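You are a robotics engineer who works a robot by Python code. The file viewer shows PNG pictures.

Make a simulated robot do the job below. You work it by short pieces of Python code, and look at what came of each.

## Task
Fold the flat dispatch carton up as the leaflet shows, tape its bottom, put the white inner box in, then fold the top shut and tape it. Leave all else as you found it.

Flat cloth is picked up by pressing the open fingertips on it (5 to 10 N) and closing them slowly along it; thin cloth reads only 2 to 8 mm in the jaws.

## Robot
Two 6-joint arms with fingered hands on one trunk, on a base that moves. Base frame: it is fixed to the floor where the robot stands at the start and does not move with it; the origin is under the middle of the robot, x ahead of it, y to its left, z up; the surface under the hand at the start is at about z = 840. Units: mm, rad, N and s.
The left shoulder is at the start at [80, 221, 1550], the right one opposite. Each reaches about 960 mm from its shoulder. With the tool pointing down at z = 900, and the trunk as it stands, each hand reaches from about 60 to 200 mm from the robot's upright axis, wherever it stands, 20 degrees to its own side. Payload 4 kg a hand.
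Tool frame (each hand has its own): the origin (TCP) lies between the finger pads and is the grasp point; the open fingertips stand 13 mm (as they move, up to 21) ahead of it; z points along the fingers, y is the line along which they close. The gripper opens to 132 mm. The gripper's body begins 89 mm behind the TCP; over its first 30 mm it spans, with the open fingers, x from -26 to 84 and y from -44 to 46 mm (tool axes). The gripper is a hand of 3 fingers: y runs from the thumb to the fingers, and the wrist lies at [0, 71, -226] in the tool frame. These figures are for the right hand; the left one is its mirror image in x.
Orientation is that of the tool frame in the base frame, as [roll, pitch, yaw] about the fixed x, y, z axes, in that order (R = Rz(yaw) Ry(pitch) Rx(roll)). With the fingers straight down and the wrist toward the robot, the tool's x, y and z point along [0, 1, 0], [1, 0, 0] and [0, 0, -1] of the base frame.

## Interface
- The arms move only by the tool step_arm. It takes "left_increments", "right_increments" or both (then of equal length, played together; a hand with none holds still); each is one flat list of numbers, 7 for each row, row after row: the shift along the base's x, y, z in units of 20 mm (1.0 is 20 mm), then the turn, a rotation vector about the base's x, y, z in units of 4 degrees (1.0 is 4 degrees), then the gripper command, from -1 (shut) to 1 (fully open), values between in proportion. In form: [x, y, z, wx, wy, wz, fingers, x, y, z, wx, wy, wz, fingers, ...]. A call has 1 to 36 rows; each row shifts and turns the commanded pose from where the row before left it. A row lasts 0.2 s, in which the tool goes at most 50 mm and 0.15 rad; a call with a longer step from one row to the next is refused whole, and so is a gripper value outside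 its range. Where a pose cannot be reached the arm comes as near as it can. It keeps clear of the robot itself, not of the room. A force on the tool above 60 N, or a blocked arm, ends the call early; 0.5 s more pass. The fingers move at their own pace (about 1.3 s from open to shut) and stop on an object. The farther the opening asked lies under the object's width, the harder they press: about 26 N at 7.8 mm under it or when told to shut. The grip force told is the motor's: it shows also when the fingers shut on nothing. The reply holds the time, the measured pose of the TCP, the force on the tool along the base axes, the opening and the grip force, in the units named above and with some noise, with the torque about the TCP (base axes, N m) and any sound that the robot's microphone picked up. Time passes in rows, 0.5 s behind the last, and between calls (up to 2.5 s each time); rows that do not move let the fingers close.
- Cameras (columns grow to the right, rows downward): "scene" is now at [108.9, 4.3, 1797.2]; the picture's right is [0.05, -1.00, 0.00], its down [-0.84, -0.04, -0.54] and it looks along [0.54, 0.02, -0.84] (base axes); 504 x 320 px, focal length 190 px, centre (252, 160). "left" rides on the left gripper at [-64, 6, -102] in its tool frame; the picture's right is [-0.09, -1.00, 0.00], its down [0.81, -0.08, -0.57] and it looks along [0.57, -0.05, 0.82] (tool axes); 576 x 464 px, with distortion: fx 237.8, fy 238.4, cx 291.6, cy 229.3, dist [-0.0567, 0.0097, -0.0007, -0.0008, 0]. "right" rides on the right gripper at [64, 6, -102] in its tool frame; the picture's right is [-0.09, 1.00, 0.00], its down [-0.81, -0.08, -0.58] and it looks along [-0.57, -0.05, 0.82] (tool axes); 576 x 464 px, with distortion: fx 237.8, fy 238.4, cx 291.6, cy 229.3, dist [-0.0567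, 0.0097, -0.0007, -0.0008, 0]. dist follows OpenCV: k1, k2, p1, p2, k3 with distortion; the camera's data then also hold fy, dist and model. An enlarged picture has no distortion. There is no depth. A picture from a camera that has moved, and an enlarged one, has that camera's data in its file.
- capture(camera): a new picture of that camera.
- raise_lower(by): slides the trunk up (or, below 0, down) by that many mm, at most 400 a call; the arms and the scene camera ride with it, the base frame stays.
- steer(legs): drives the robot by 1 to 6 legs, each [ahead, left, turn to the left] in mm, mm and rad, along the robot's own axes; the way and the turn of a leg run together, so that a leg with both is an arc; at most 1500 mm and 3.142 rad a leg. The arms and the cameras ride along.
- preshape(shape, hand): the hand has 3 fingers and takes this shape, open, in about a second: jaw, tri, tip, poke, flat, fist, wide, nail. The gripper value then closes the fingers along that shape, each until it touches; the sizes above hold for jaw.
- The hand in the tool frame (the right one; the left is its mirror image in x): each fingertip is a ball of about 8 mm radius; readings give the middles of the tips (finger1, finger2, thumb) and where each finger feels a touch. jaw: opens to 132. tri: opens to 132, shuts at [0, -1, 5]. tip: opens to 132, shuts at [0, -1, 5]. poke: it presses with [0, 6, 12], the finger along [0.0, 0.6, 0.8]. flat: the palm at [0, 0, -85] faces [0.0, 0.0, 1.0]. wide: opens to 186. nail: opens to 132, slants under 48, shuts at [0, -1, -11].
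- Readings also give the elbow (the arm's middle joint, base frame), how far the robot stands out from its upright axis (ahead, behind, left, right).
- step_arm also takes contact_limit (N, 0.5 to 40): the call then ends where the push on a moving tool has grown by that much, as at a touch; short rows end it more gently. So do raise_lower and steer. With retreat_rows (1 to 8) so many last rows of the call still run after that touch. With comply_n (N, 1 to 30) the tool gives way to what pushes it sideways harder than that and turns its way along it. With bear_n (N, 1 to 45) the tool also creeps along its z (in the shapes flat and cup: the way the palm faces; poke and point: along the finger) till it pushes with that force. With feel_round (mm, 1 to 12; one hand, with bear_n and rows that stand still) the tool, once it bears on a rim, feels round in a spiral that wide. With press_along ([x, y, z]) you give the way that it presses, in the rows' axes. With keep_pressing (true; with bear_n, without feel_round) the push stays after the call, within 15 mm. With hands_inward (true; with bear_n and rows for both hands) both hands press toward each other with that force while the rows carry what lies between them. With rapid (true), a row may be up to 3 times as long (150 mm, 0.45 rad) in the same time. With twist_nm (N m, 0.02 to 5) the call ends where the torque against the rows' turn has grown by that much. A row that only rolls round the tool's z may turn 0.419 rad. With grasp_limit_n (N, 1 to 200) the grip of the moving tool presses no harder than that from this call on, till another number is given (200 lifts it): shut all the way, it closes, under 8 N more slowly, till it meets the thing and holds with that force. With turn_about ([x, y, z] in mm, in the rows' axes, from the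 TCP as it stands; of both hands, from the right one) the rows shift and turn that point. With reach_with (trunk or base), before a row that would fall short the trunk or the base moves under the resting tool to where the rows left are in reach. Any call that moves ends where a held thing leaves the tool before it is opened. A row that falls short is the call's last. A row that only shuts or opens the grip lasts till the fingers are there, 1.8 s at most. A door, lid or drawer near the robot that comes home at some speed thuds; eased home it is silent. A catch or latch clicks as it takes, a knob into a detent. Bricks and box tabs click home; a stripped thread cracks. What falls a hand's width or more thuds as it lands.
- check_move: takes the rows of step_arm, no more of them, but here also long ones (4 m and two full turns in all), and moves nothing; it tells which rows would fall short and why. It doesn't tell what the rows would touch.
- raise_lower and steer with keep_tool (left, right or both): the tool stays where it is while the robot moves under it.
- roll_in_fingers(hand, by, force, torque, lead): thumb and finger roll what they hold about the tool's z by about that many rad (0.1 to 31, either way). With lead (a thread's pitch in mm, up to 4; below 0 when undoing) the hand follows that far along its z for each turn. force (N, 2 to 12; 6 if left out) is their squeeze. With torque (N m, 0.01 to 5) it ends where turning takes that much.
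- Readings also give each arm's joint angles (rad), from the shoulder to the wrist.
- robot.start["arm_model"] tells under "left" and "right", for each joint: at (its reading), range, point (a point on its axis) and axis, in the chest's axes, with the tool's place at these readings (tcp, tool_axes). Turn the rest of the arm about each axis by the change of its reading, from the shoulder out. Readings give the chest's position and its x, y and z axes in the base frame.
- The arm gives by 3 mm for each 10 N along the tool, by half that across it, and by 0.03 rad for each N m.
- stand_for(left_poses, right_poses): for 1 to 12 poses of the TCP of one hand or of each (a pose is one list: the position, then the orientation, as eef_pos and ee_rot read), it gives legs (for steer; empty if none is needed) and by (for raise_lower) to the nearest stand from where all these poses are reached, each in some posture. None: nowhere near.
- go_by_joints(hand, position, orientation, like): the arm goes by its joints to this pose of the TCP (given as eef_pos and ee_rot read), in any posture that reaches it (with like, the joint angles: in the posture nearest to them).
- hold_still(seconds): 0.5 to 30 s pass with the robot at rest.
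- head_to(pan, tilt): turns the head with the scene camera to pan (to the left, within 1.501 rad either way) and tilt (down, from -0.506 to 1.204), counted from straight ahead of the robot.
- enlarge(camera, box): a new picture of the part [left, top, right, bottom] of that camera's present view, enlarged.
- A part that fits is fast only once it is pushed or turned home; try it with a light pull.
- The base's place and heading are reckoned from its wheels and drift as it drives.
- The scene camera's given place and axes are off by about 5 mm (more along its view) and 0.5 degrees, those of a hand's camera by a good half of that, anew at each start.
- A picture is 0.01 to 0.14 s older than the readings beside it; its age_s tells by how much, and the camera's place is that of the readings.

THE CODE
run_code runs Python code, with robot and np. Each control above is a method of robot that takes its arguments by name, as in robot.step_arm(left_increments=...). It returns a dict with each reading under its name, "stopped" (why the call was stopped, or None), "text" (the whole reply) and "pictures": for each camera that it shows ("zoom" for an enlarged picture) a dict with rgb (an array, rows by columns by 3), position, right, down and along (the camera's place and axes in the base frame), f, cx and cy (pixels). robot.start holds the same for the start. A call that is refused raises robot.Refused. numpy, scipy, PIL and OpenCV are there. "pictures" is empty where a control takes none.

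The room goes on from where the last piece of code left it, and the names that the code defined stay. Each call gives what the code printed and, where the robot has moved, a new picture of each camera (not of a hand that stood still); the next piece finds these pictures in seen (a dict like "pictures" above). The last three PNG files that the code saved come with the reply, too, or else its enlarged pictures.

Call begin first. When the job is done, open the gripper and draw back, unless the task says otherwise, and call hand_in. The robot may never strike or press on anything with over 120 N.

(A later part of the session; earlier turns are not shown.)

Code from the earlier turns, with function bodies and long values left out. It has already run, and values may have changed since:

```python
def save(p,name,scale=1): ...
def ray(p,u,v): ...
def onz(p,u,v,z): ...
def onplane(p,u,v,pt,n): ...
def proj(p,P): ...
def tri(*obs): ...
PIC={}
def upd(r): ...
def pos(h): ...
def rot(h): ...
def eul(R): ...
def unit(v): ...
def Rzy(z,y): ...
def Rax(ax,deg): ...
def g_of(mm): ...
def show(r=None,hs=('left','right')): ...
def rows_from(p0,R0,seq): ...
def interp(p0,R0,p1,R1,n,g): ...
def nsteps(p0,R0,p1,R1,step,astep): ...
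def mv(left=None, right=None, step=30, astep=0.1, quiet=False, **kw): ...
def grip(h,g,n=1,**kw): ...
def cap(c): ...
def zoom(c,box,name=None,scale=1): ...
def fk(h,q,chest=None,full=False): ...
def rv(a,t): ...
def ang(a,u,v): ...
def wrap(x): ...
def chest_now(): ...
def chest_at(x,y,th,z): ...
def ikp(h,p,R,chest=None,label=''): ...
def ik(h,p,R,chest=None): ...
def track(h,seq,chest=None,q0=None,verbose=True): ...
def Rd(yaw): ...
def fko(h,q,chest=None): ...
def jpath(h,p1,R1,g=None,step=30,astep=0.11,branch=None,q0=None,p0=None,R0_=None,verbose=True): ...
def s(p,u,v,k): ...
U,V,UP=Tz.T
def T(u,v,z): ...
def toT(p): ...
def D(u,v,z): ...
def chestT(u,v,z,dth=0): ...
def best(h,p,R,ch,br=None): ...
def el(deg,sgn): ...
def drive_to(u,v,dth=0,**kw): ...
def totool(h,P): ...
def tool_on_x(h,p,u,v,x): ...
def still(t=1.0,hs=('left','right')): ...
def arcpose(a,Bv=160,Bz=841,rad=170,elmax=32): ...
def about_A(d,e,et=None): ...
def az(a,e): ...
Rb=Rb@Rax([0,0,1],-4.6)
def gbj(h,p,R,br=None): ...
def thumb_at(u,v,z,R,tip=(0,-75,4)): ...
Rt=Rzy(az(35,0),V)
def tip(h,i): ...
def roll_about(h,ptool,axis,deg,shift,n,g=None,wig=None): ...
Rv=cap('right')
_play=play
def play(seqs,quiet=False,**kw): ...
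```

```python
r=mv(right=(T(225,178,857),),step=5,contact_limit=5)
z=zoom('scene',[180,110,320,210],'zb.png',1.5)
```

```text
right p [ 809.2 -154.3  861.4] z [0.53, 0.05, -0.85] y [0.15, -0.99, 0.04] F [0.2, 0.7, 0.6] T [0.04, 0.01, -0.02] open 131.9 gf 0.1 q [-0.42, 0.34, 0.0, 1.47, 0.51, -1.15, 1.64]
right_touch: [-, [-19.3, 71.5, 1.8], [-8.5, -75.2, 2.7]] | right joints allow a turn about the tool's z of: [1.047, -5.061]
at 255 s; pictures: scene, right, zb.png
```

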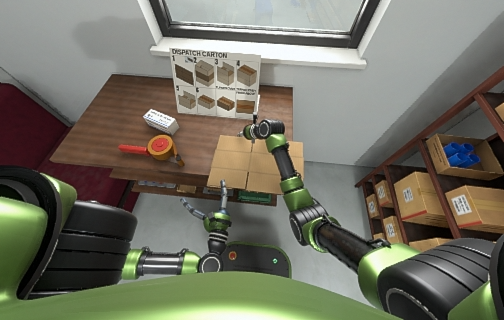

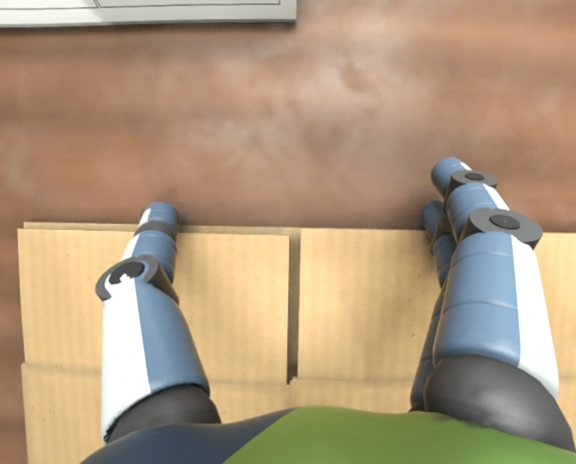

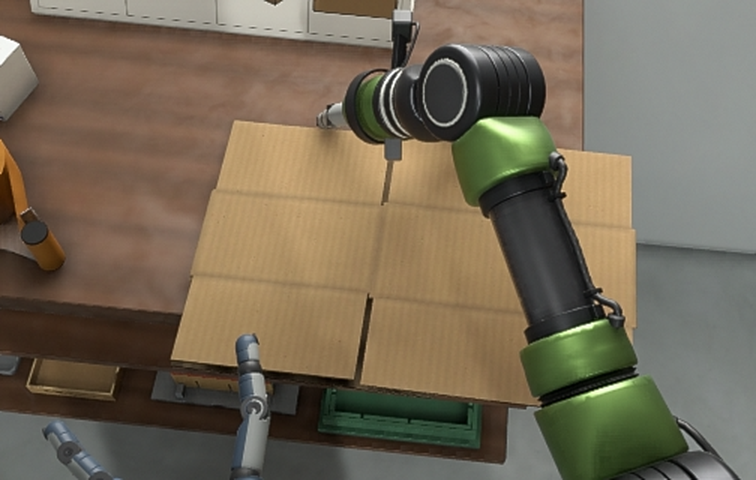

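```python
r=mv(right=(T(196,178,857),),step=4,contact_limit=5)
r=mv(right=(T(206,178,900),),step=10,quiet=True)
r=mv(right=(T(60,150,960),),step=25,quiet=True)
Rv=cap('right');save(Rv,'rv.png',1.3)
Rp=Rzy(-UP,az(150,0))
for bu,bv in ((-600,60),(-620,100),(-580,20),(-640,20)):
  for zc in (1350,1420):
    ch=chestT(bu,bv,zc);print(bu,bv,zc,[[(round(m,2),np.round(q[[0,4,5,6]],1).tolist()) for m,q in ik('left',thumb_at(u,v,zz,Rt),Rt,ch)][:1] for u,v,zz in ((-100,150,850),(35,160,852))])
    print('   right',[(round(m,2),np.round(q[[0,4,5,6]],1).tolist()) for m,q in ik('right',T(3,177,862),Rp,ch)],[(round(m,2),np.round(q[[0,4,5,6]],1).tolist()) for m,q in ik('right',T(3,240,862),Rzy(-UP,az(-150,0)),ch)])
```

```text
right p [ 784.3 -156.8  856.4] z [0.53, 0.05, -0.85] y [0.15, -0.99, 0.04] F [1.7, 0.6, 2.7] T [-0.02, 0.02, 0.02] open 131.3 gf 0.0 q [-0.44, 0.27, 0.0, 1.56, 0.5, -1.15, 1.67]
right_touch: [-, [-18.1, 72.3, -3.9], [-8.1, -73.7, -0.4]] | right joints allow a turn about the tool's z of: [0.873, -5.061]
-600 60 1350 [[(0.75, [-0.8, 1.2, 0.8, 0.5])], [(1.01, [-0.4, 1.0, 0.4, 0.6])]]
   right [(0.52, [-0.7, -0.6, -1.5, -2.0]), (0.37, [-0.7, 2.5, 1.5, 1.2])] [(0.03, [-0.7, -0.1, -1.1, -3.0]), (-0.17, [-0.7, 3.0, 1.1, 0.2])]
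-600 60 1420 [[(0.84, [-0.8, 1.1, 0.8, 0.7])], [(1.1, [-0.4, 0.7, 0.6, 1.0])]]
   right [(0.69, [-0.7, -0.7, -1.3, -1.8]), (0.39, [-0.7, 2.5, 1.3, 1.3])] [(0.06, [-0.7, -0.1, -0.9, -2.9]), (-0.15, [-0.7, 3.0, 0.9, 0.2])]
-620 100 1350 [[(0.85, [-0.8, 1.3, 0.8, 0.4])], [(1.11, [-0.5, 1.1, 0.5, 0.5])]]
   right [(0.55, [-0.6, -0.6, -1.5, -2.0]), (0.35, [-0.6, 2.5, 1.5, 1.1])] [(-0.06, [-0.6, -0.1, -1.1, -3.1]), (-0.23, [-0.6, 3.1, 1.1, 0.1])]
-620 100 1420 [[(0.95, [-0.8, 1.1, 0.9, 0.7])], [(0.98, [-0.5, 0.8, 0.6, 0.9])]]
   right [(0.72, [-0.6, -0.6, -1.3, -1.9]), (0.37, [-0.6, 2.5, 1.3, 1.2])] [(-0.04, [-0.6, -0.1, -0.9, -3.0]), (-0.22, [-0.6, 3.1, 0.9, 0.1])]
-580 20 1350 [[(0.65, [-0.7, 1.1, 0.7, 0.6])], [(0.93, [-0.3, 0.8, 0.4, 0.8])]]
   right [(0.5, [-0.8, -0.7, -1.5, -1.9]), (0.38, [-0.8, 2.5, 1.5, 1.3])] [(0.12, [-0.7, -0.2, -1.1, -2.9]), (-0.12, [-0.7, 3.0, 1.1, 0.3])]
-580 20 1420 [[(0.75, [-0.7, 0.9, 0.8, 0.8])], [(1.02, [-0.3, 0.5, 0.5, 1.1])]]
   right [(0.67, [-0.8, -0.7, -1.3, -1.8]), (0.4, [-0.8, 2.5, 1.3, 1.4])] [(0.16, [-0.7, -0.2, -0.8, -2.8]), (-0.09, [-0.7, 3.0, 0.8, 0.3])]
-640 20 1350 [[(0.77, [-0.5, 1.0, 0.5, 0.6])], [(1.07, [-0.3, 0.7, 0.3, 0.9])]]
   right [(0.66, [-0.7, -0.7, -1.3, -1.8]), (0.39, [-0.7, 2.5, 1.3, 1.3])] [(0.07, [-0.7, -0.1, -0.9, -2.9]), (-0.15, [-0.7, 3.0, 0.9, 0.2])]
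-640 20 1420 [[(0.86, [-0.5, 0.8, 0.6, 0.9])], [(1.03, [-0.3, 0.4, 0.5, 1.2])]]
   right [] []
at 260 s; pictures: scene, right, rv.png
```

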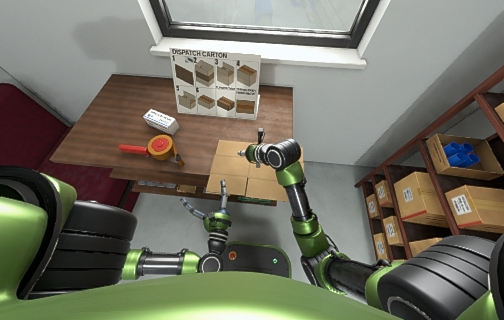

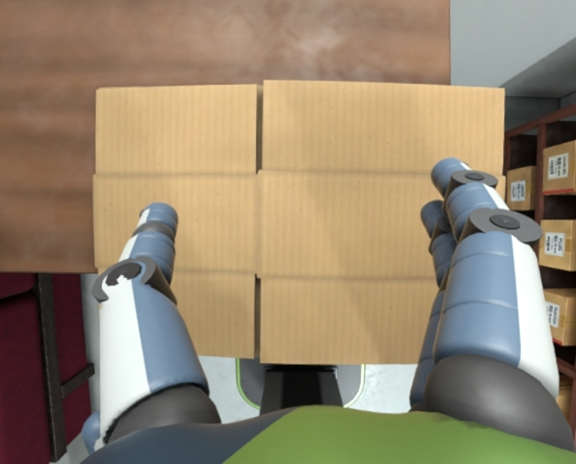

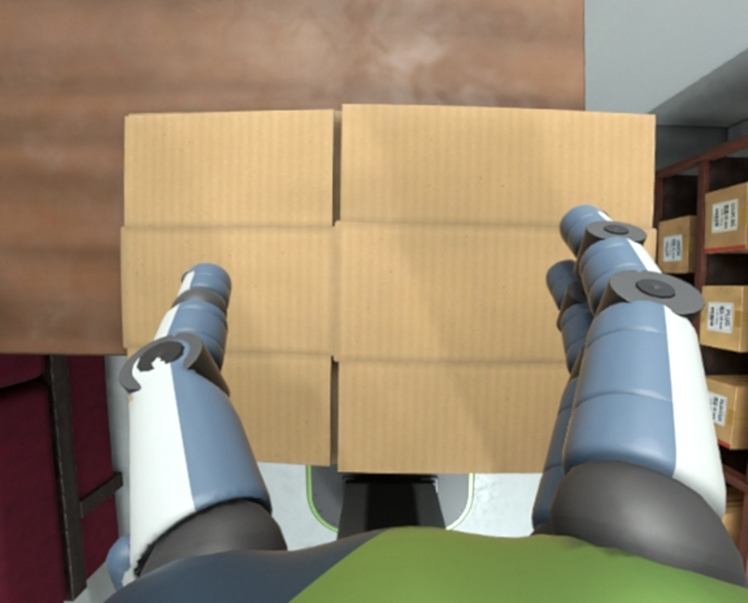

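```python
for n,uv,z in (('Dfar',(263,80),854),('Dnear',(260,362),854),('ADnear',(254,357),854),('Dc1',(257,276),854),('A1',(95,268),848),('edge',(10,272),840),('end',(450,10),840),('C2',(506,177),854)): print(n,toT(onz(Rv,*uv,z)))
r=drive_to(-600,70)
r=upd(robot.raise_lower(by=30))
for yaw in (-20,-30,-40):
    for tilt in (0,20,35):
        R=Rzy(az(yaw+90,90-tilt),az(yaw,0))
        print(yaw,tilt,[(round(m,2),np.round(q[[0,4,5,6]],1).tolist()) for m,q in ik('right',thumb_at(-62,205,850,R),R)][:1])
```

```text
Dfar [188.5 173.5 854. ]
Dnear [-83.2 181.6 854. ]
ADnear [-77.9 187.4 854. ]
Dc1 [  4.2 182.3 854. ]
A1 [ 10.9 350.9 848. ]
edge [  4.2 459.1 840. ]
end [267.1 -14.2 840. ]
C2 [ 96.9 -60.5 854. ]
left p [ 288.  -103.   948.4] z [0.76, 0.65, 0.0] y [-0.65, 0.76, 0.0] F [-0.1, -0.3, 0.3] T [-0.01, 0.01, 0.0] open 131.9 gf 0.1 q [-1.48, -0.78, 0.0, 2.14, 1.53, 1.41, 0.21]
right p [ 481.5 -268.6  961. ] z [0.53, 0.06, -0.85] y [0.17, -0.99, 0.04] F [-0.1, -0.4, -0.3] T [0.02, -0.01, -0.02] open 131.8 gf 0.2 q [-0.52, 0.03, 0.0, 2.2, 0.39, -1.48, 1.92]
[-9.5, -335.3, 0.088]
-20 0 []
-20 20 [(0.18, [-0.4, 0.7, -1.8, 0.7])]
-20 35 [(0.23, [-0.3, 0.9, -1.8, 0.5])]
-30 0 [(0.26, [-0.4, 0.6, -1.7, 0.9])]
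-30 20 [(0.21, [-0.4, 0.8, -1.8, 0.9])]
-30 35 [(0.3, [-0.3, 0.9, -1.7, 0.7])]
-40 0 [(0.21, [-0.4, 0.6, -1.8, 1.2])]
-40 20 [(0.28, [-0.4, 0.8, -1.7, 1.0])]
-40 35 [(0.41, [-0.3, 0.9, -1.6, 0.8])]
at 264 s; pictures: scene, right, left
```

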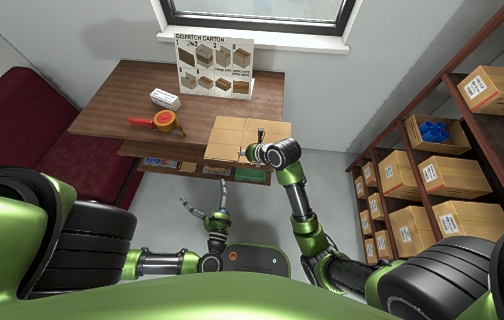

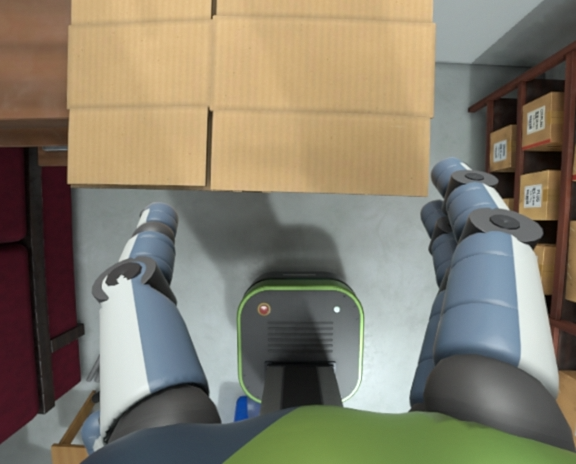

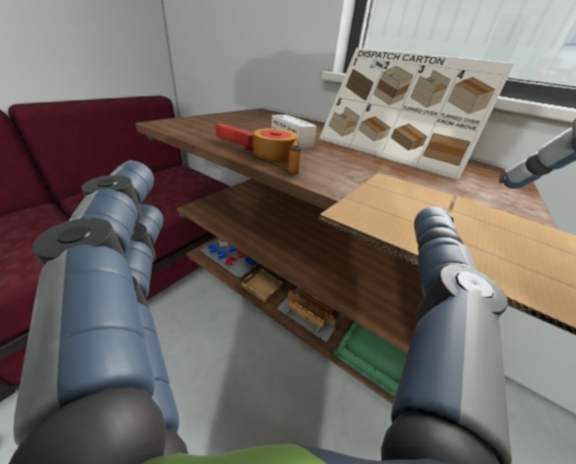

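```python
Rv=seen['right']
print(toT(onz(Rv,211,189,854)),toT(onz(Rv,205,185,854)),toT(onz(Rv,210,110,854)),toT(onz(Rv,20,119,840)))
Rq=Rzy(az(55,70),az(-35,0))
def dz(R): return (R@np.array([-12,74,5]))[2]-(R@np.array([0,-75,4]))[2]
best_=min(((abs(dz(Rax(az(55,0),a)@Rq)-15.5),a) for a in np.arange(-15,15,0.1)));print(best_)
Rq=Rax(az(55,0),best_[1])@Rq
ikp('right',thumb_at(-64,215,846,Rq),Rq)
sr=jpath('right',thumb_at(-64,215,900,Rq),Rq,g=1,branch=-1)
r=play({'right':sr},quiet=True)
r=mv(left=(thumb_at(-120,148,843,Rt),Rt),step=20,quiet=True)
print(tip('right',2),tip('right',1),tip('left',2))
r=mv(right=(thumb_at(-64,215,866,Rq),),step=8,quiet=True)
r=mv(right=(thumb_at(-64,215,846,Rq),),step=2,contact_limit=14)
still();print(tip('right',2),tip('right',1))
ZL=zoom('left',[290,100,500,240],'zl.png',1.5)
```

```text
[-82.9 184.1 854. ] [-78.6 190.6 854. ] [  1.5 184.7 854. ] [  4.5 423.  840. ]
(np.float64(0.01682733687509952), np.float64(-7.900000000000025))
 right [(0.28, [-0.43, 0.52, 0.0, 1.19, 0.65, -1.73, 0.99]), (0.28, [-0.43, 0.52, 0.0, 1.19, -2.49, 1.73, -2.15])]
right n 10 margin 0.16 q1 [-0.43, 0.53, 0.0, 1.32, 0.67, -1.84, 1.08] tcp range [ 495.3 -260.   914. ] [ 582.7 -182.5  976.8] tips range [ 481.8 -340.5  889.6] [ 658.4 -137.9  973. ]
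[-64.2 214.5 897.6] [ 51.2 122.1 912.9] [-121.5  149.4  842.6]
right p [ 581.7 -182.2  864.2] z [0.28, 0.23, -0.93] y [0.86, -0.49, 0.14] F [-1.4, -1.2, 5.9] T [0.03, 0.1, -0.02] open 131.7 gf 0.0 q [-0.43, 0.51, 0.0, 1.21, 0.65, -1.74, 1.0]
right_touch: [-, [-14.0, 75.5, 10.9], [-2.4, -74.9, 11.3]] | right joints allow a turn about the tool's z of: [1.92, -4.189]
mean F (table axes) {'left': [-0.06, -0.13, 0.44], 'right': [-1.01, -0.77, 6.47]} {'left': [-167.9, 208.0, 842.7], 'right': [-5.2, 171.6, 864.4]}
[-64.5 215.6 848.8] [ 50.7 122.1 865.8]
at 274 s; pictures: scene, right, left, zl.png
```

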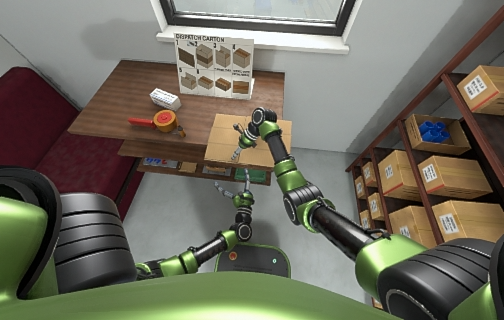

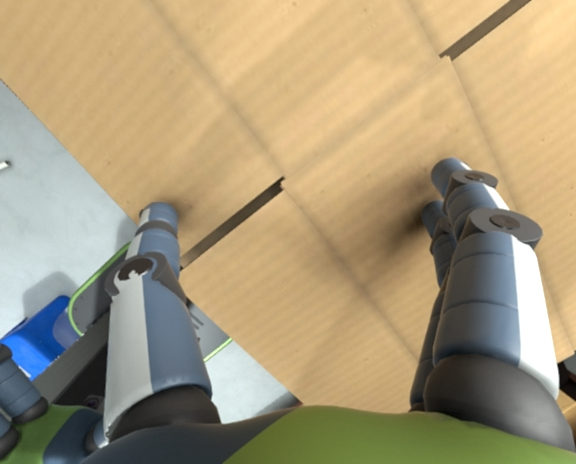

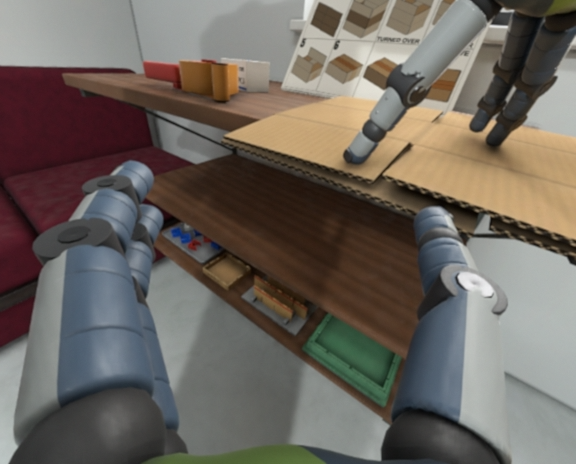

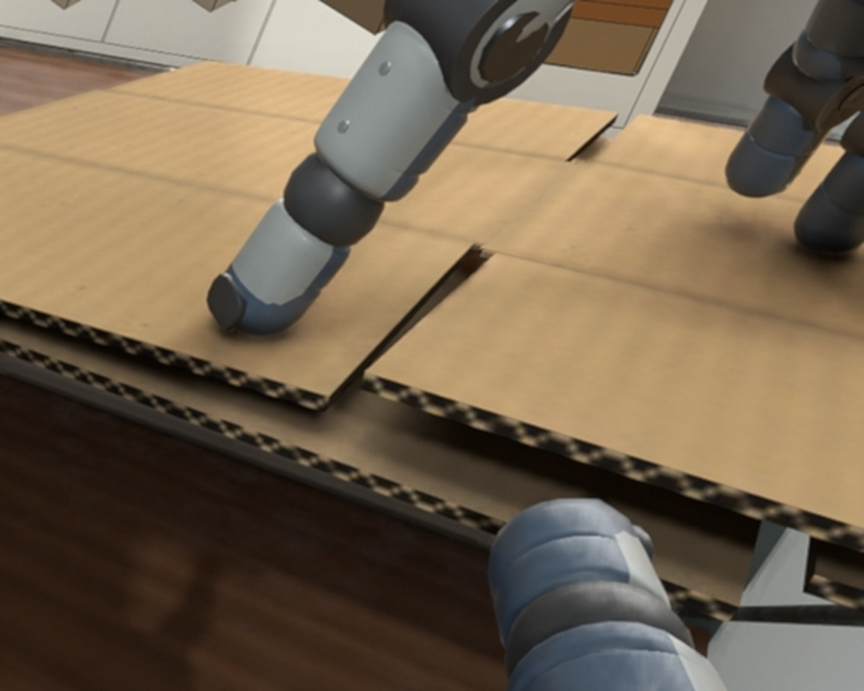

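```python
r=mv(right=(pos('right')-UP*5,),step=1.5)
still();print(tip('right',2),tip('right',1))
ZL=zoom('left',[290,100,500,240],'zl.png',1.5)
```

```text
right p [ 583.1 -182.6  862. ] z [0.28, 0.24, -0.93] y [0.86, -0.49, 0.14] F [-2.2, -0.4, 10.5] T [-0.04, 0.13, 0.06] open 130.9 gf 0.0 q [-0.43, 0.51, 0.0, 1.2, 0.65, -1.73, 0.99]
right_touch: [-, [-14.6, 77.9, 10.7], [-2.2, -74.8, 9.3]] | right joints allow a turn about the tool's z of: [1.92, -4.189]
mean F (table axes) {'left': [-0.01, 0.23, -0.03], 'right': [-1.44, 0.18, 10.52]} {'left': [-168.0, 207.6, 841.7], 'right': [-4.0, 171.5, 862.0]}
[-63.8 213.6 848.1] [ 52.2 120.  863.5]
at 277 s; pictures: scene, zl.png
```

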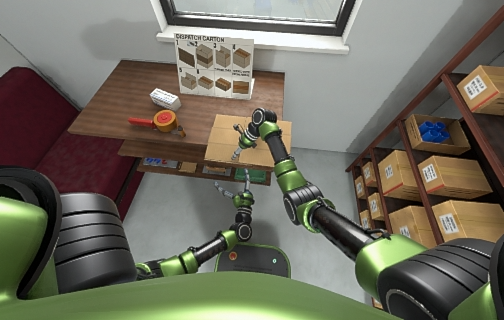

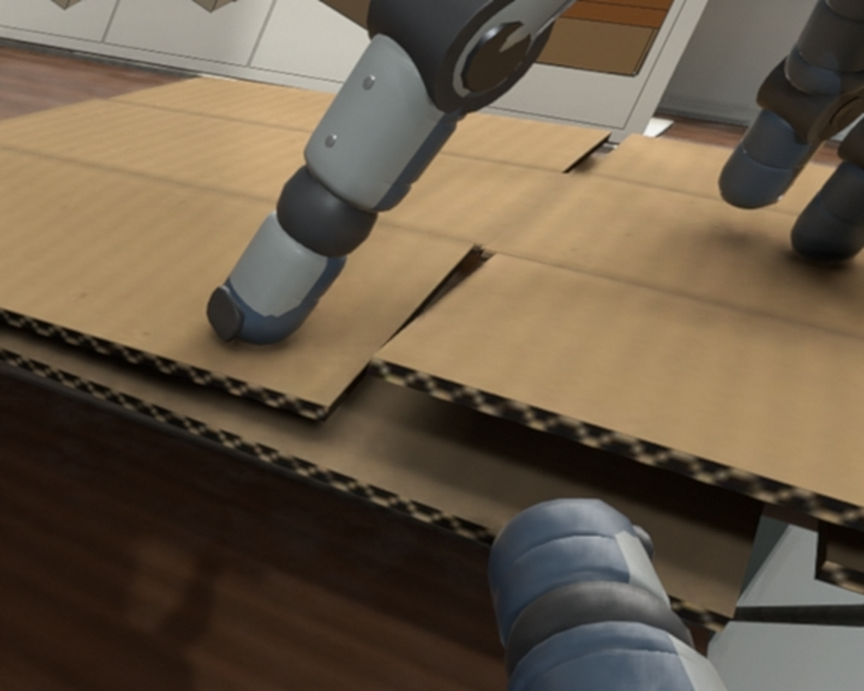

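```python
for n,uv in dict(DCcorner_bot=(372,378),DC_bot=(560,433),AB_top=(470,522),ABcorner=(725,615),DC2=(760,500)).items():
    print(n,toT(onplane(ZL,uv[0]/1.5,uv[1]/1.5,T(-83,0,0),U)))
print(tip('left',2))
```

```text
DCcorner_bot [-83.  186.2 847. ]
DC_bot [-83.  154.7 847.2]
AB_top [-83.  161.7 827.1]
ABcorner [-83.  121.2 826.5]
DC2 [-83.  125.8 846.1]
[-122.2  148.6  842. ]
at 277 s; pictures: none, as the robot has not moved
```

```python
r=mv(left=(thumb_at(-98,154,839,Rt),Rt),step=6,quiet=True)
print(tip('left',2))
r=mv(left=(thumb_at(-58,156,839.5,Rt),),step=3,contact_limit=5)
still();print(tip('left',2))
ZL=zoom('left',[290,100,500,240],'zl.png',1.5)
```

```text
[-99.2 153.  841.7]
left p [ 480.3 -146.9  840.8] z [0.77, 0.64, 0.01] y [-0.64, 0.77, -0.01] F [-2.4, -0.2, 0.9] T [-0.05, -0.07, -0.14] open 131.9 gf 0.1 q [-0.65, -0.25, 0.0, 1.42, 1.0, 0.67, 0.69]
left_touch: [-, -, [7.4, -76.8, 4.7]] | right_touch: [-, [-14.0, 73.9, 12.0], [-2.1, -75.2, 10.9]] | left joints allow a turn about the tool's z of: [2.967, -1.92]
mean F (table axes) {'left': [-1.91, 0.03, 1.74], 'right': [-0.74, 0.16, 8.93]} {'left': [-103.2, 216.0, 840.6], 'right': [-3.8, 171.2, 861.7]}
[-57.5 156.8 841.5]
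at 283 s; pictures: scene, left, zl.png
```

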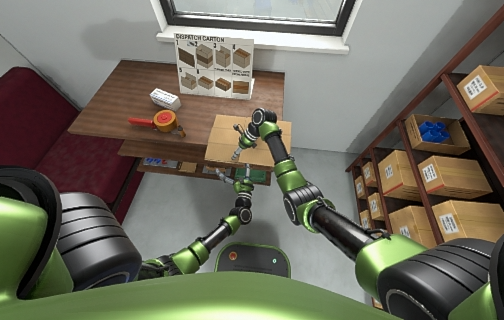

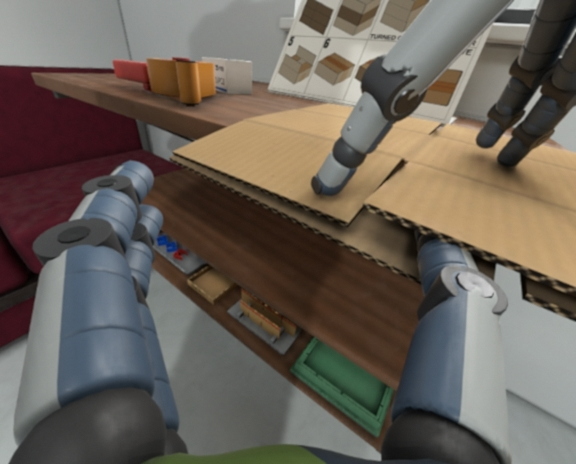

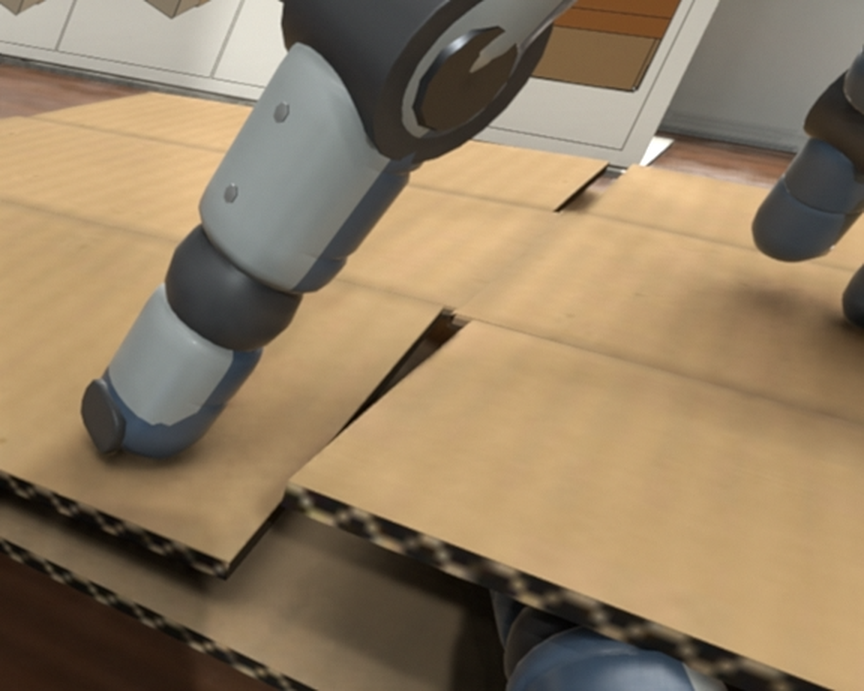

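```python
r=mv(left=(thumb_at(-42,158,844,Rt),),step=2.5,contact_limit=7)
r=mv(right=(pos('right')+UP*12,),left=(thumb_at(-42,158,848,Rt),),step=2,quiet=True)
r=mv(right=(pos('right')+UP*50,),step=10,quiet=True)
still();print(tip('left',2))
r=mv(left=(thumb_at(-10,158,850,Rt),),step=4,contact_limit=6)
still();print(tip('left',2))
ZL=zoom('left',[290,100,500,240],'zl.png',1.3)
z=zoom('scene',[190,100,310,180],'zb.png',1.5)
```

```text
left p [ 492.9 -146.1  841.8] z [0.77, 0.64, 0.01] y [-0.64, 0.77, -0.0] F [-2.4, -0.3, 0.7] T [-0.02, -0.07, -0.16] open 131.5 gf 0.0 q [-0.61, -0.23, 0.0, 1.41, 0.98, 0.64, 0.69]
left_touch: [-, -, [6.8, -76.2, 4.2]] | right_touch: [-, [-15.1, 77.4, 11.4], [-2.5, -75.2, 11.3]] | left joints allow a turn about the tool's z of: [3.142, -2.094]
mean F (table axes) {'left': [-0.6, -0.5, 0.48], 'right': [-0.36, -0.11, 0.11]} {'left': [-85.8, 217.8, 847.3], 'right': [-3.5, 170.7, 916.9]}
[-39.9 158.8 848.1]
left p [ 528.6 -141.7  852.1] z [0.76, 0.64, 0.01] y [-0.64, 0.76, -0.0] F [0.1, -0.4, -0.5] T [0.01, 0.05, -0.02] open 132.0 gf 0.1 q [-0.55, -0.17, 0.0, 1.4, 0.96, 0.56, 0.69]
left_touch: [-, -, [1.2, -68.2, -14.9]] | left joints allow a turn about the tool's z of: [0.175, -2.269]
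mean F (table axes) {'left': [0.04, 0.12, -0.46], 'right': [-0.02, -0.06, 0.06]} {'left': [-54.8, 217.4, 852.2], 'right': [-3.5, 170.7, 916.7]}
[ -9.  159.2 852.2]
at 292 s; pictures: scene, right, left, zl.png, zb.png
```

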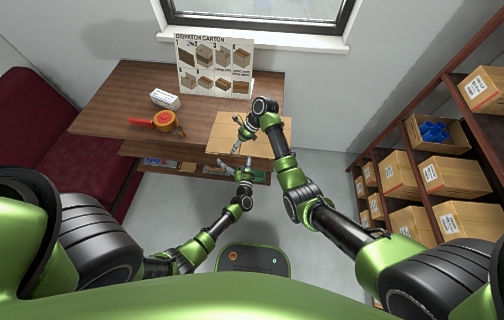

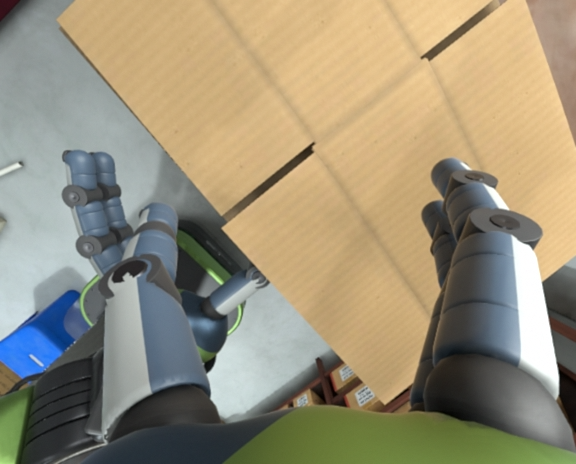

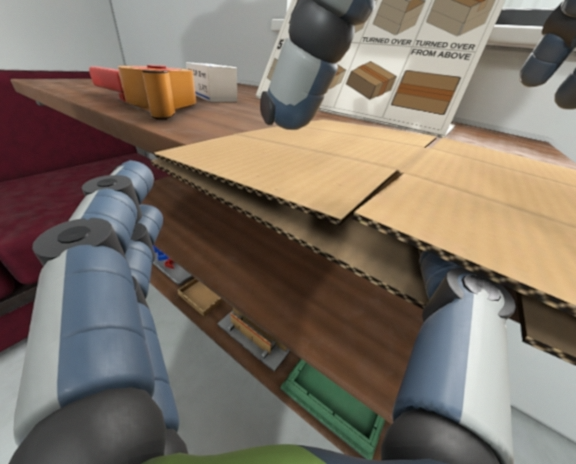

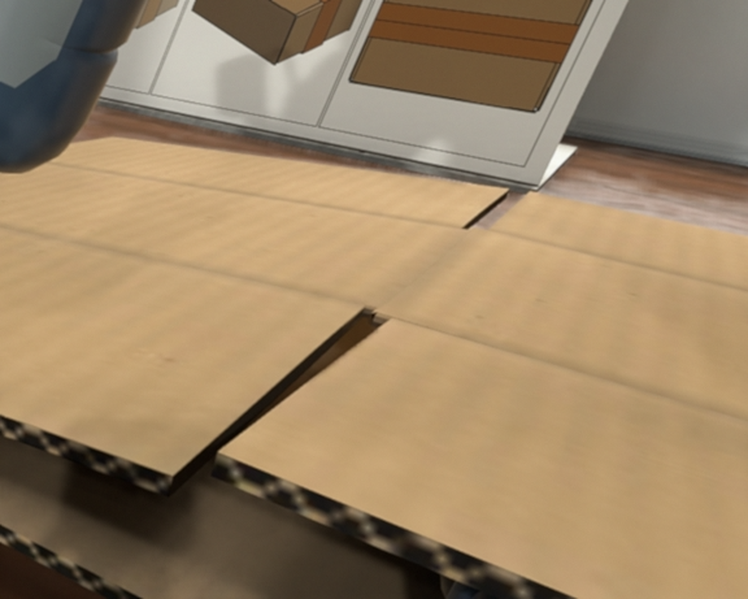

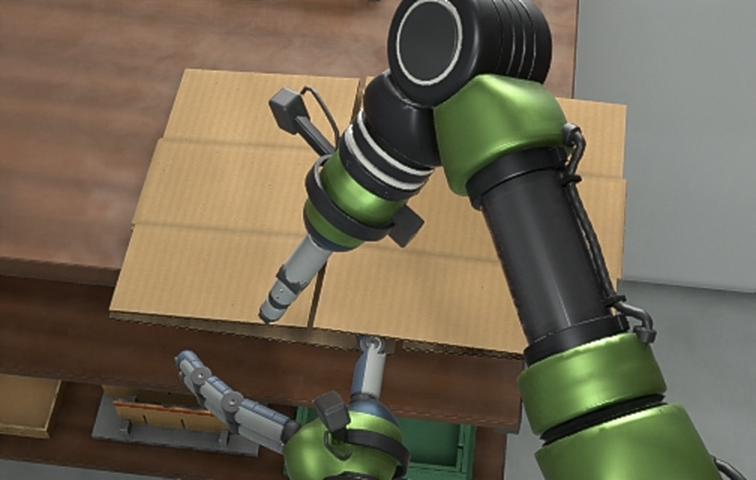

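```python
r=mv(left=(thumb_at(42,160,855,Rt),),right=(pos('right')+D(0,-60,40),),step=4,contact_limit=8,quiet=True)
r=mv(left=(thumb_at(42,160,846,Rt),),step=1.5,contact_limit=4)
print(tip('left',2))
Rv=cap('right');LV=cap('left')
for a_ in (45,60,75):
    Rc=Rzy(az(a_,0),UP)
    print(a_,[[round(m,2) for m,q in ik('right',thumb_at(100,v,zz,Rc),Rc)][:1] for v,zz in ((-80,828),(-35,830),(10,940),(105,990),(170,975))])
z=zoom('scene',[190,100,310,180],'zb.png',1.5)
```

```text
STOPPED: stopped in row 4 (left hand): the force on the tool changed by as much as was asked; the commanded pose now lies on the row's line, as far along as the tool got
left p [ 576.3 -135.4  852.1] z [0.77, 0.64, 0.0] y [-0.64, 0.77, -0.01] F [-0.8, 0.0, 2.2] T [-0.16, -0.04, -0.07] open 132.1 gf 0.0 q [-0.46, -0.06, 0.0, 1.29, 0.84, 0.5, 0.79]
left_touch: [-, -, [5.9, -64.8, -25.7]] | left joints allow a turn about the tool's z of: [0.0, -1.745] | stopped in row 4 (left hand): the force on the tool changed by as much as was asked; the commanded pose now lies on the row's line, as far along as the tool got
[ 39.7 160.4 852.3]
45 [[0.9], [0.95], [0.76], [0.75], [0.86]]
60 [[0.72], [0.77], [0.6], [0.62], [0.74]]
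75 [[0.54], [0.65], [0.46], [0.49], [0.6]]
at 298 s; pictures: scene, right, left, zb.png
```

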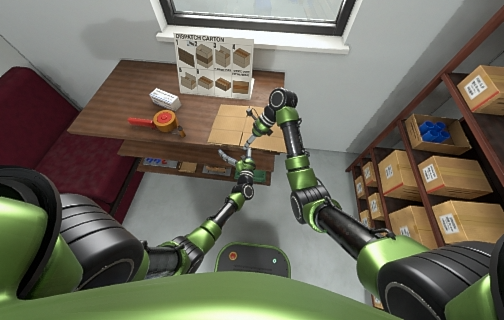

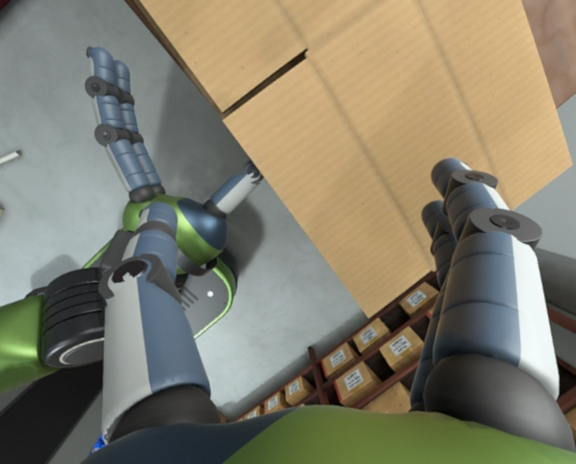

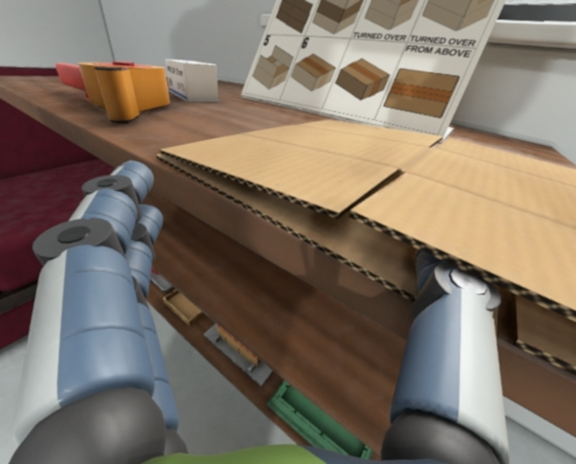

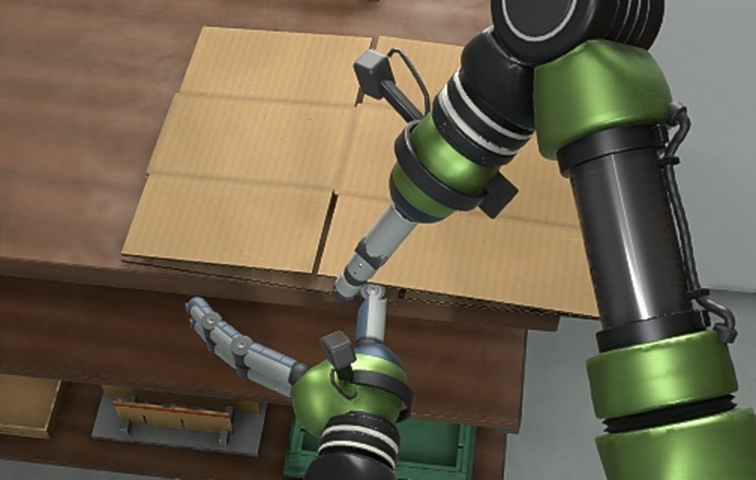

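```python
for n,uv,z in (('Dnear',(223,117),868),('Cnear',(369,318),868),('Cfar',(572,164),868),('Dc1',(306,53),868)): print(n,toT(onz(Rv,*uv,z)))
seq=roll_about('left',[0,-75,4],az(114,0),5,D(0,0,-0.5),4)
r=play({'left':seq});print(tip('left',2))
r=mv(right=(T(20,-150,1000),),step=25,quiet=True)
Rc=Rzy(az(65,0),UP)
sr=jpath('right',thumb_at(110,-130,860,Rc),Rc,g=1,branch=-1)
print(np.array([np.r_[toT(x[0]),toT(x[0]+x[1]@np.array([0,-75,4])),toT(x[0]+x[1]@np.array([0,75,4]))] for x in sr])[::3])
```

```text
Dnear [  4.8 193.  868. ]
Cnear [-13.1 -41.3 868. ]
Cfar [250.4 -53.4 868. ]
Dc1 [ 86.3 187.8 868. ]
left p [ 577.2 -136.2  853.8] z [0.76, 0.64, -0.08] y [-0.64, 0.77, 0.02] F [-0.2, -0.1, -0.8] T [0.03, -0.03, -0.01] open 132.1 gf 0.1 q [-0.46, -0.08, 0.0, 1.38, 1.1, 0.41, 0.57]
left_touch: [-, -, [8.2, -75.5, 4.1]] | left joints allow a turn about the tool's z of: [0.0, -2.443]
[ 40.7 157.8 852.6]
!! ['right hand out of reach, approached as far as the arm can: row 1 (row 1: joint 5 at its end (1 is at the shoulder); short by 24.0 mm and 0.0 rad)']
right n 22 margin 0.58 q1 [0.34, 0.56, 0.0, 0.9, 0.88, -1.43, -1.59] tcp range [ 604.2 -476.7  935. ] [ 736.4 -241.5  959. ] tips range [ 534.7 -464.5  851. ] [ 791.7 -199.5 1031.9]
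[[  11.9  110.9  953.6  -49.2  151.6  938.1   75.8   72.3  962. ]
 [  54.9   95.1  950.8   -8.4  128.6  928.1  121.8   65.1  967.2]
 [  89.6   71.6  952.4   27.9   99.1  919.6  155.5   48.6  980.3]
 [ 114.4   40.3  956.1   58.5   63.   911.5  174.9   23.   997.1]
 [ 128.3    2.3  958.8   82.4   21.1  902.5  178.9  -10.4 1012.9]
 [ 131.3  -40.6  957.8   99.   -25.8  891.6  168.   -48.8 1022.8]
 [ 124.1  -86.4  950.4  108.2  -76.5  877.6  144.   -89.4 1022.7]
 [ 108.3 -133.6  935.   110.  -130.   860.   110.  -130.  1010. ]]
at 301 s; pictures: scene, left
```

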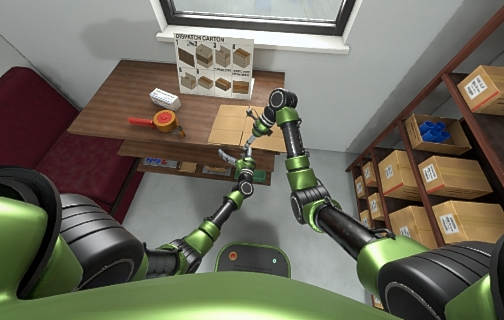

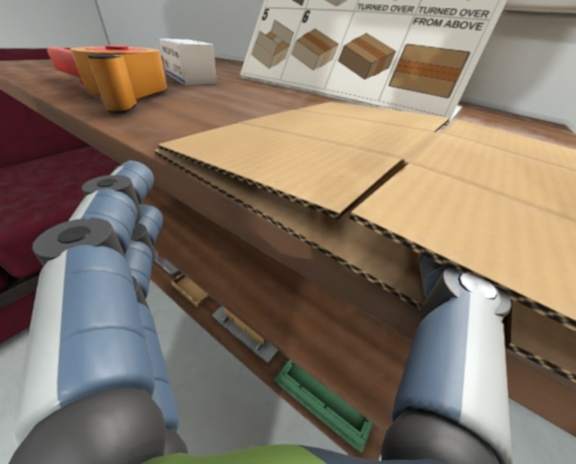

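```python
sr=jpath('right',thumb_at(110,-130,900,Rc),Rc,g=1,branch=-1)
r=play({'right':sr},quiet=True)
r=mv(right=(thumb_at(100,-90,835,Rc),Rc),step=15,quiet=True)
RV=cap('right')
r=mv(right=(thumb_at(110,-27,835,Rc),Rc),step=6,contact_limit=3)
print(tip('right',2))
r=mv(left=(pos('left')-UP*5,),step=1.5)
still()
z=zoom('scene',[200,100,330,190],'zb.png',1.5)
```

```text
right n 22 margin 0.49 q1 [0.34, 0.54, 0.0, 1.06, 0.87, -1.51, -1.48] tcp range [ 603.7 -476.7  955.2] [ 733.4 -242.2  985.4] tips range [ 534.3 -464.5  891. ] [ 787.8 -200.1 1064.4]
right p [ 710.5 -373.5  908.5] z [0.34, 0.94, -0.01] y [0.0, 0.0, 1.0] F [0.4, -0.2, -0.3] T [-0.01, 0.03, -0.02] open 132.0 gf 0.1 q [0.16, 0.47, 0.0, 0.97, 0.87, -1.27, -1.49]
left_touch: [-, -, [-6.2, -60.4, -39.8]] | right joints allow a turn about the tool's z of: [0.698, -1.222]
[107.4 -26.8 832.9]
left p [ 577.1 -136.7  852.4] z [0.77, 0.64, -0.08] y [-0.64, 0.77, 0.01] F [-1.8, 0.1, 4.7] T [-0.21, -0.21, -0.1] open 131.9 gf 0.0 q [-0.46, -0.08, 0.0, 1.37, 1.06, 0.42, 0.62]
left_touch: [-, -, [7.3, -75.8, 3.9]] | left joints allow a turn about the tool's z of: [0.0, -2.269]
mean F (table axes) {'left': [-1.54, -0.25, 4.36], 'right': [0.35, -0.35, -0.09]} {'left': [-5.9, 217.4, 852.3], 'right': [106.6, -29.9, 908.8]}
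at 314 s; pictures: scene, right, zb.png
```

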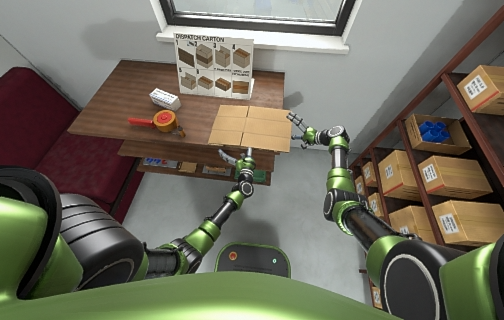

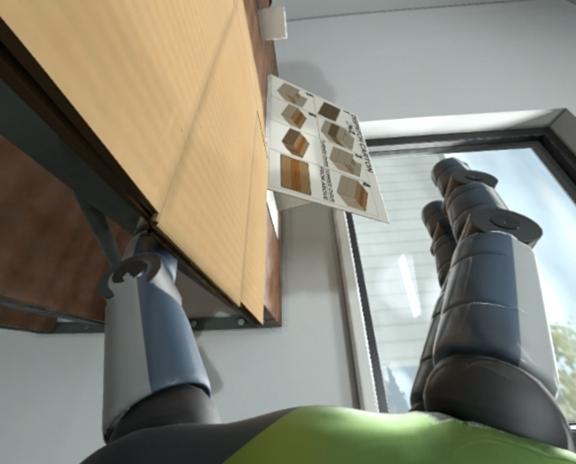

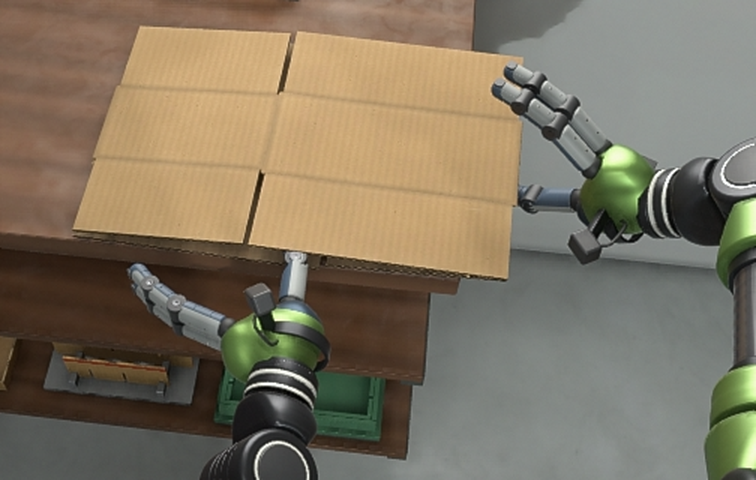

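```python
def arc_ball(a,Bv=123,rho=148,u=110):
    a=np.radians(a);return (u,Bv-rho*np.cos(a)-8*np.sin(a),840+rho*np.sin(a)-8*np.cos(a))
r=mv(left=(pos('left')-UP*3,),step=1.5,quiet=True)
seq=[(thumb_at(*arc_ball(a),Rc),Rc,1.0) for a in np.arange(2,35.1,1.5)]
r=play({'right':seq},contact_limit=10)
still()
cap('left');save(PIC['left'],'l.png')
z=zoom('scene',[200,90,330,180],'zb.png',1.5)
```

```text
right p [ 709.4 -349.3  991.7] z [0.35, 0.94, 0.0] y [-0.0, -0.0, 1.0] F [0.1, 0.0, -3.0] T [-0.06, 0.03, 0.02] open 131.1 gf 0.1 q [0.11, 0.44, 0.0, 1.26, 0.83, -1.41, -1.26]
left_touch: [-, -, [7.1, -75.4, 3.2]] | right_touch: [-, -, [2.1, -69.6, 7.3]] | right joints allow a turn about the tool's z of: [1.571, -1.396]
mean F (table axes) {'left': [-0.4, 0.35, 8.43], 'right': [-0.19, -0.98, -2.41]} {'left': [-5.5, 216.5, 850.8], 'right': [107.5, -5.9, 991.9]}
at 320 s; pictures: scene, right, l.png, zb.png
```

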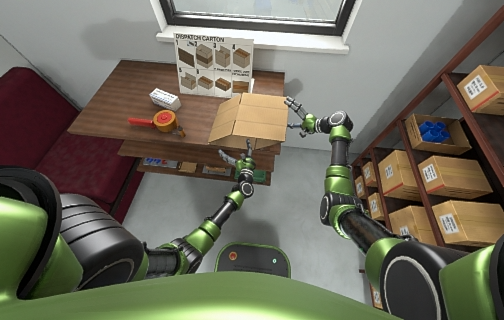

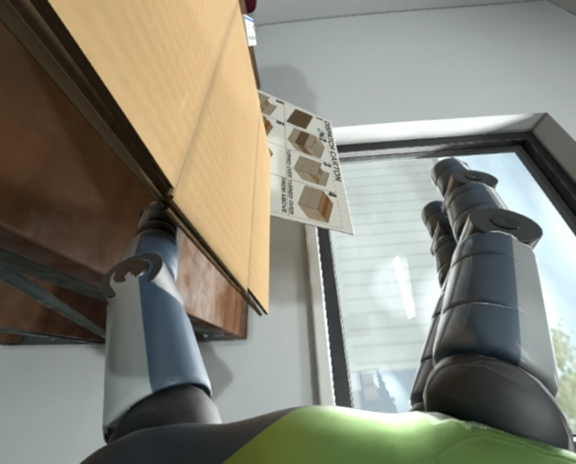

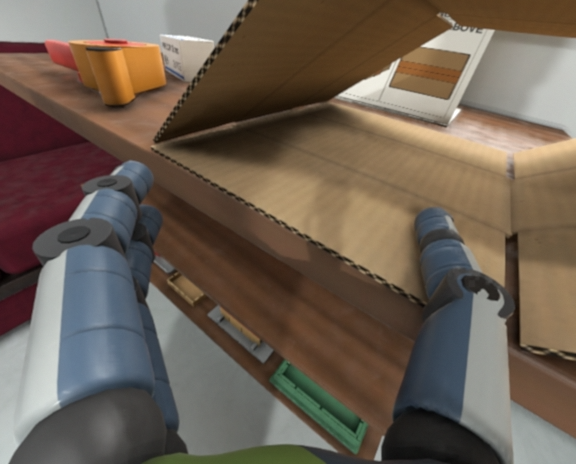

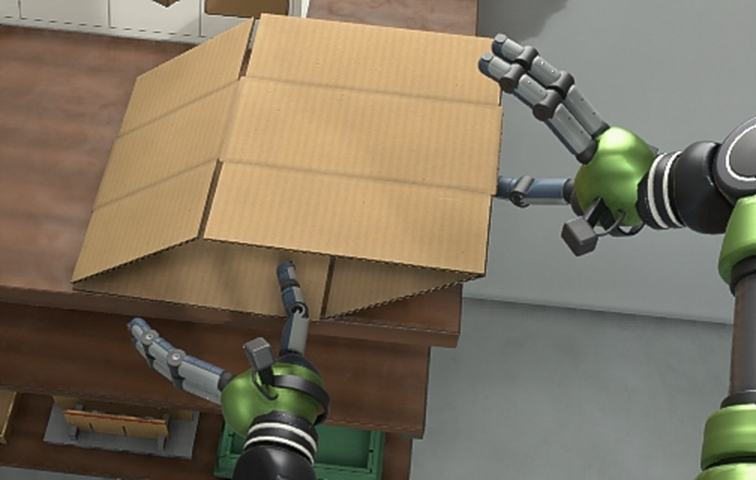

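```python
for a0,a1 in ((36,60),(61,90)):
    seq=[(thumb_at(*arc_ball(a,u=110-(a-35)*0.25),Rc),Rc,1.0) for a in np.arange(a0,a1+.1,1.5)]
    r=play({'right':seq},contact_limit=10,quiet=True)
    still()
    if r['stopped']: break
cap('left');save(PIC['left'],'l.png')
z=zoom('scene',[190,70,330,180],'zb.png',1.5)
```

```text
mean F (table axes) {'left': [-0.43, 0.65, 8.07], 'right': [0.31, -1.32, -1.36]} {'left': [-5.6, 216.6, 850.8], 'right': [102.7, 38.6, 1042.9]}
mean F (table axes) {'left': [-0.47, 0.22, 8.44], 'right': [0.61, -1.42, -0.52]} {'left': [-5.6, 217.9, 850.2], 'right': [95.1, 110.8, 1059.6]}
at 331 s; pictures: scene, right, l.png, zb.png
```

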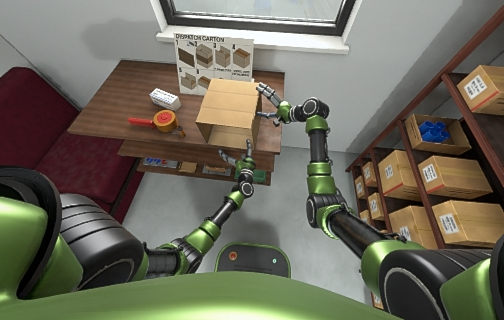

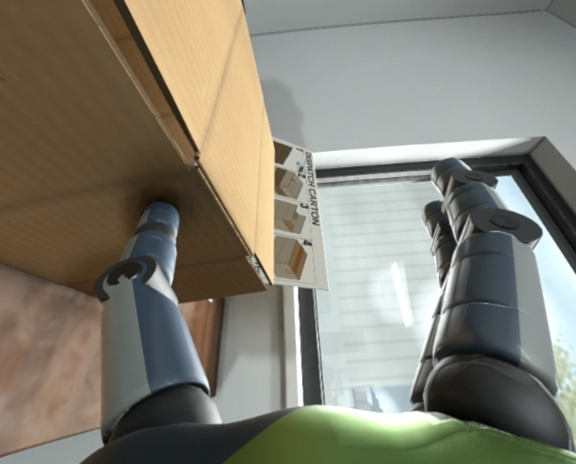

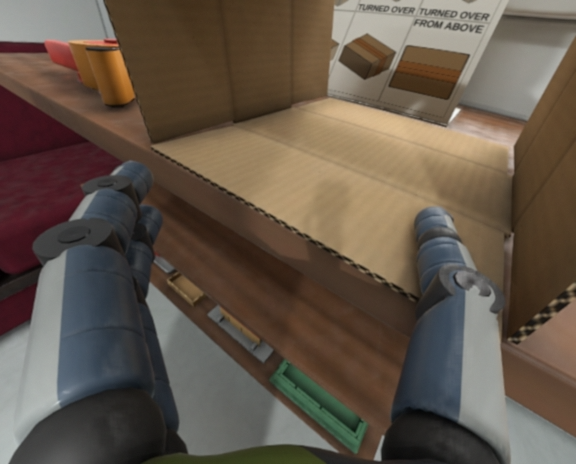

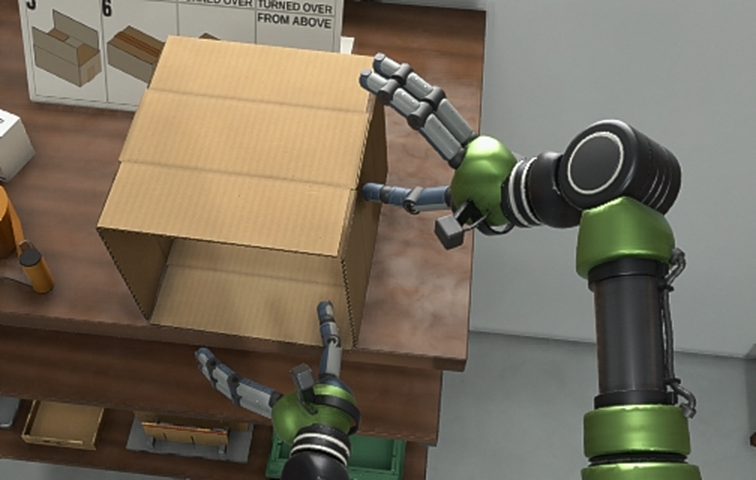

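```python
for a in (80,70,60):
    r=mv(right=(thumb_at(*arc_ball(a,u=97),Rc),),step=5,quiet=True)
    r=still(1.0,('right',));print(a,r.get('right_touch'))
z=zoom('scene',[190,70,330,180],'zb.png',1.5)
```

```text
mean F (table axes) {'right': [-0.08, -1.13, -0.45]} {'right': [93.7, 85.0, 1059.7]}
80 [None, None, [3.1, -73.8, 11.4]]
mean F (table axes) {'right': [-0.02, -0.5, -0.48]} {'right': [96.9, 60.7, 1050.6]}
70 [None, None, [3.3, -72.7, 10.6]]
mean F (table axes) {'right': [0.26, -0.12, 0.2]} {'right': [95.0, 40.0, 1038.5]}
60 None
at 340 s; pictures: scene, right, zb.png
```

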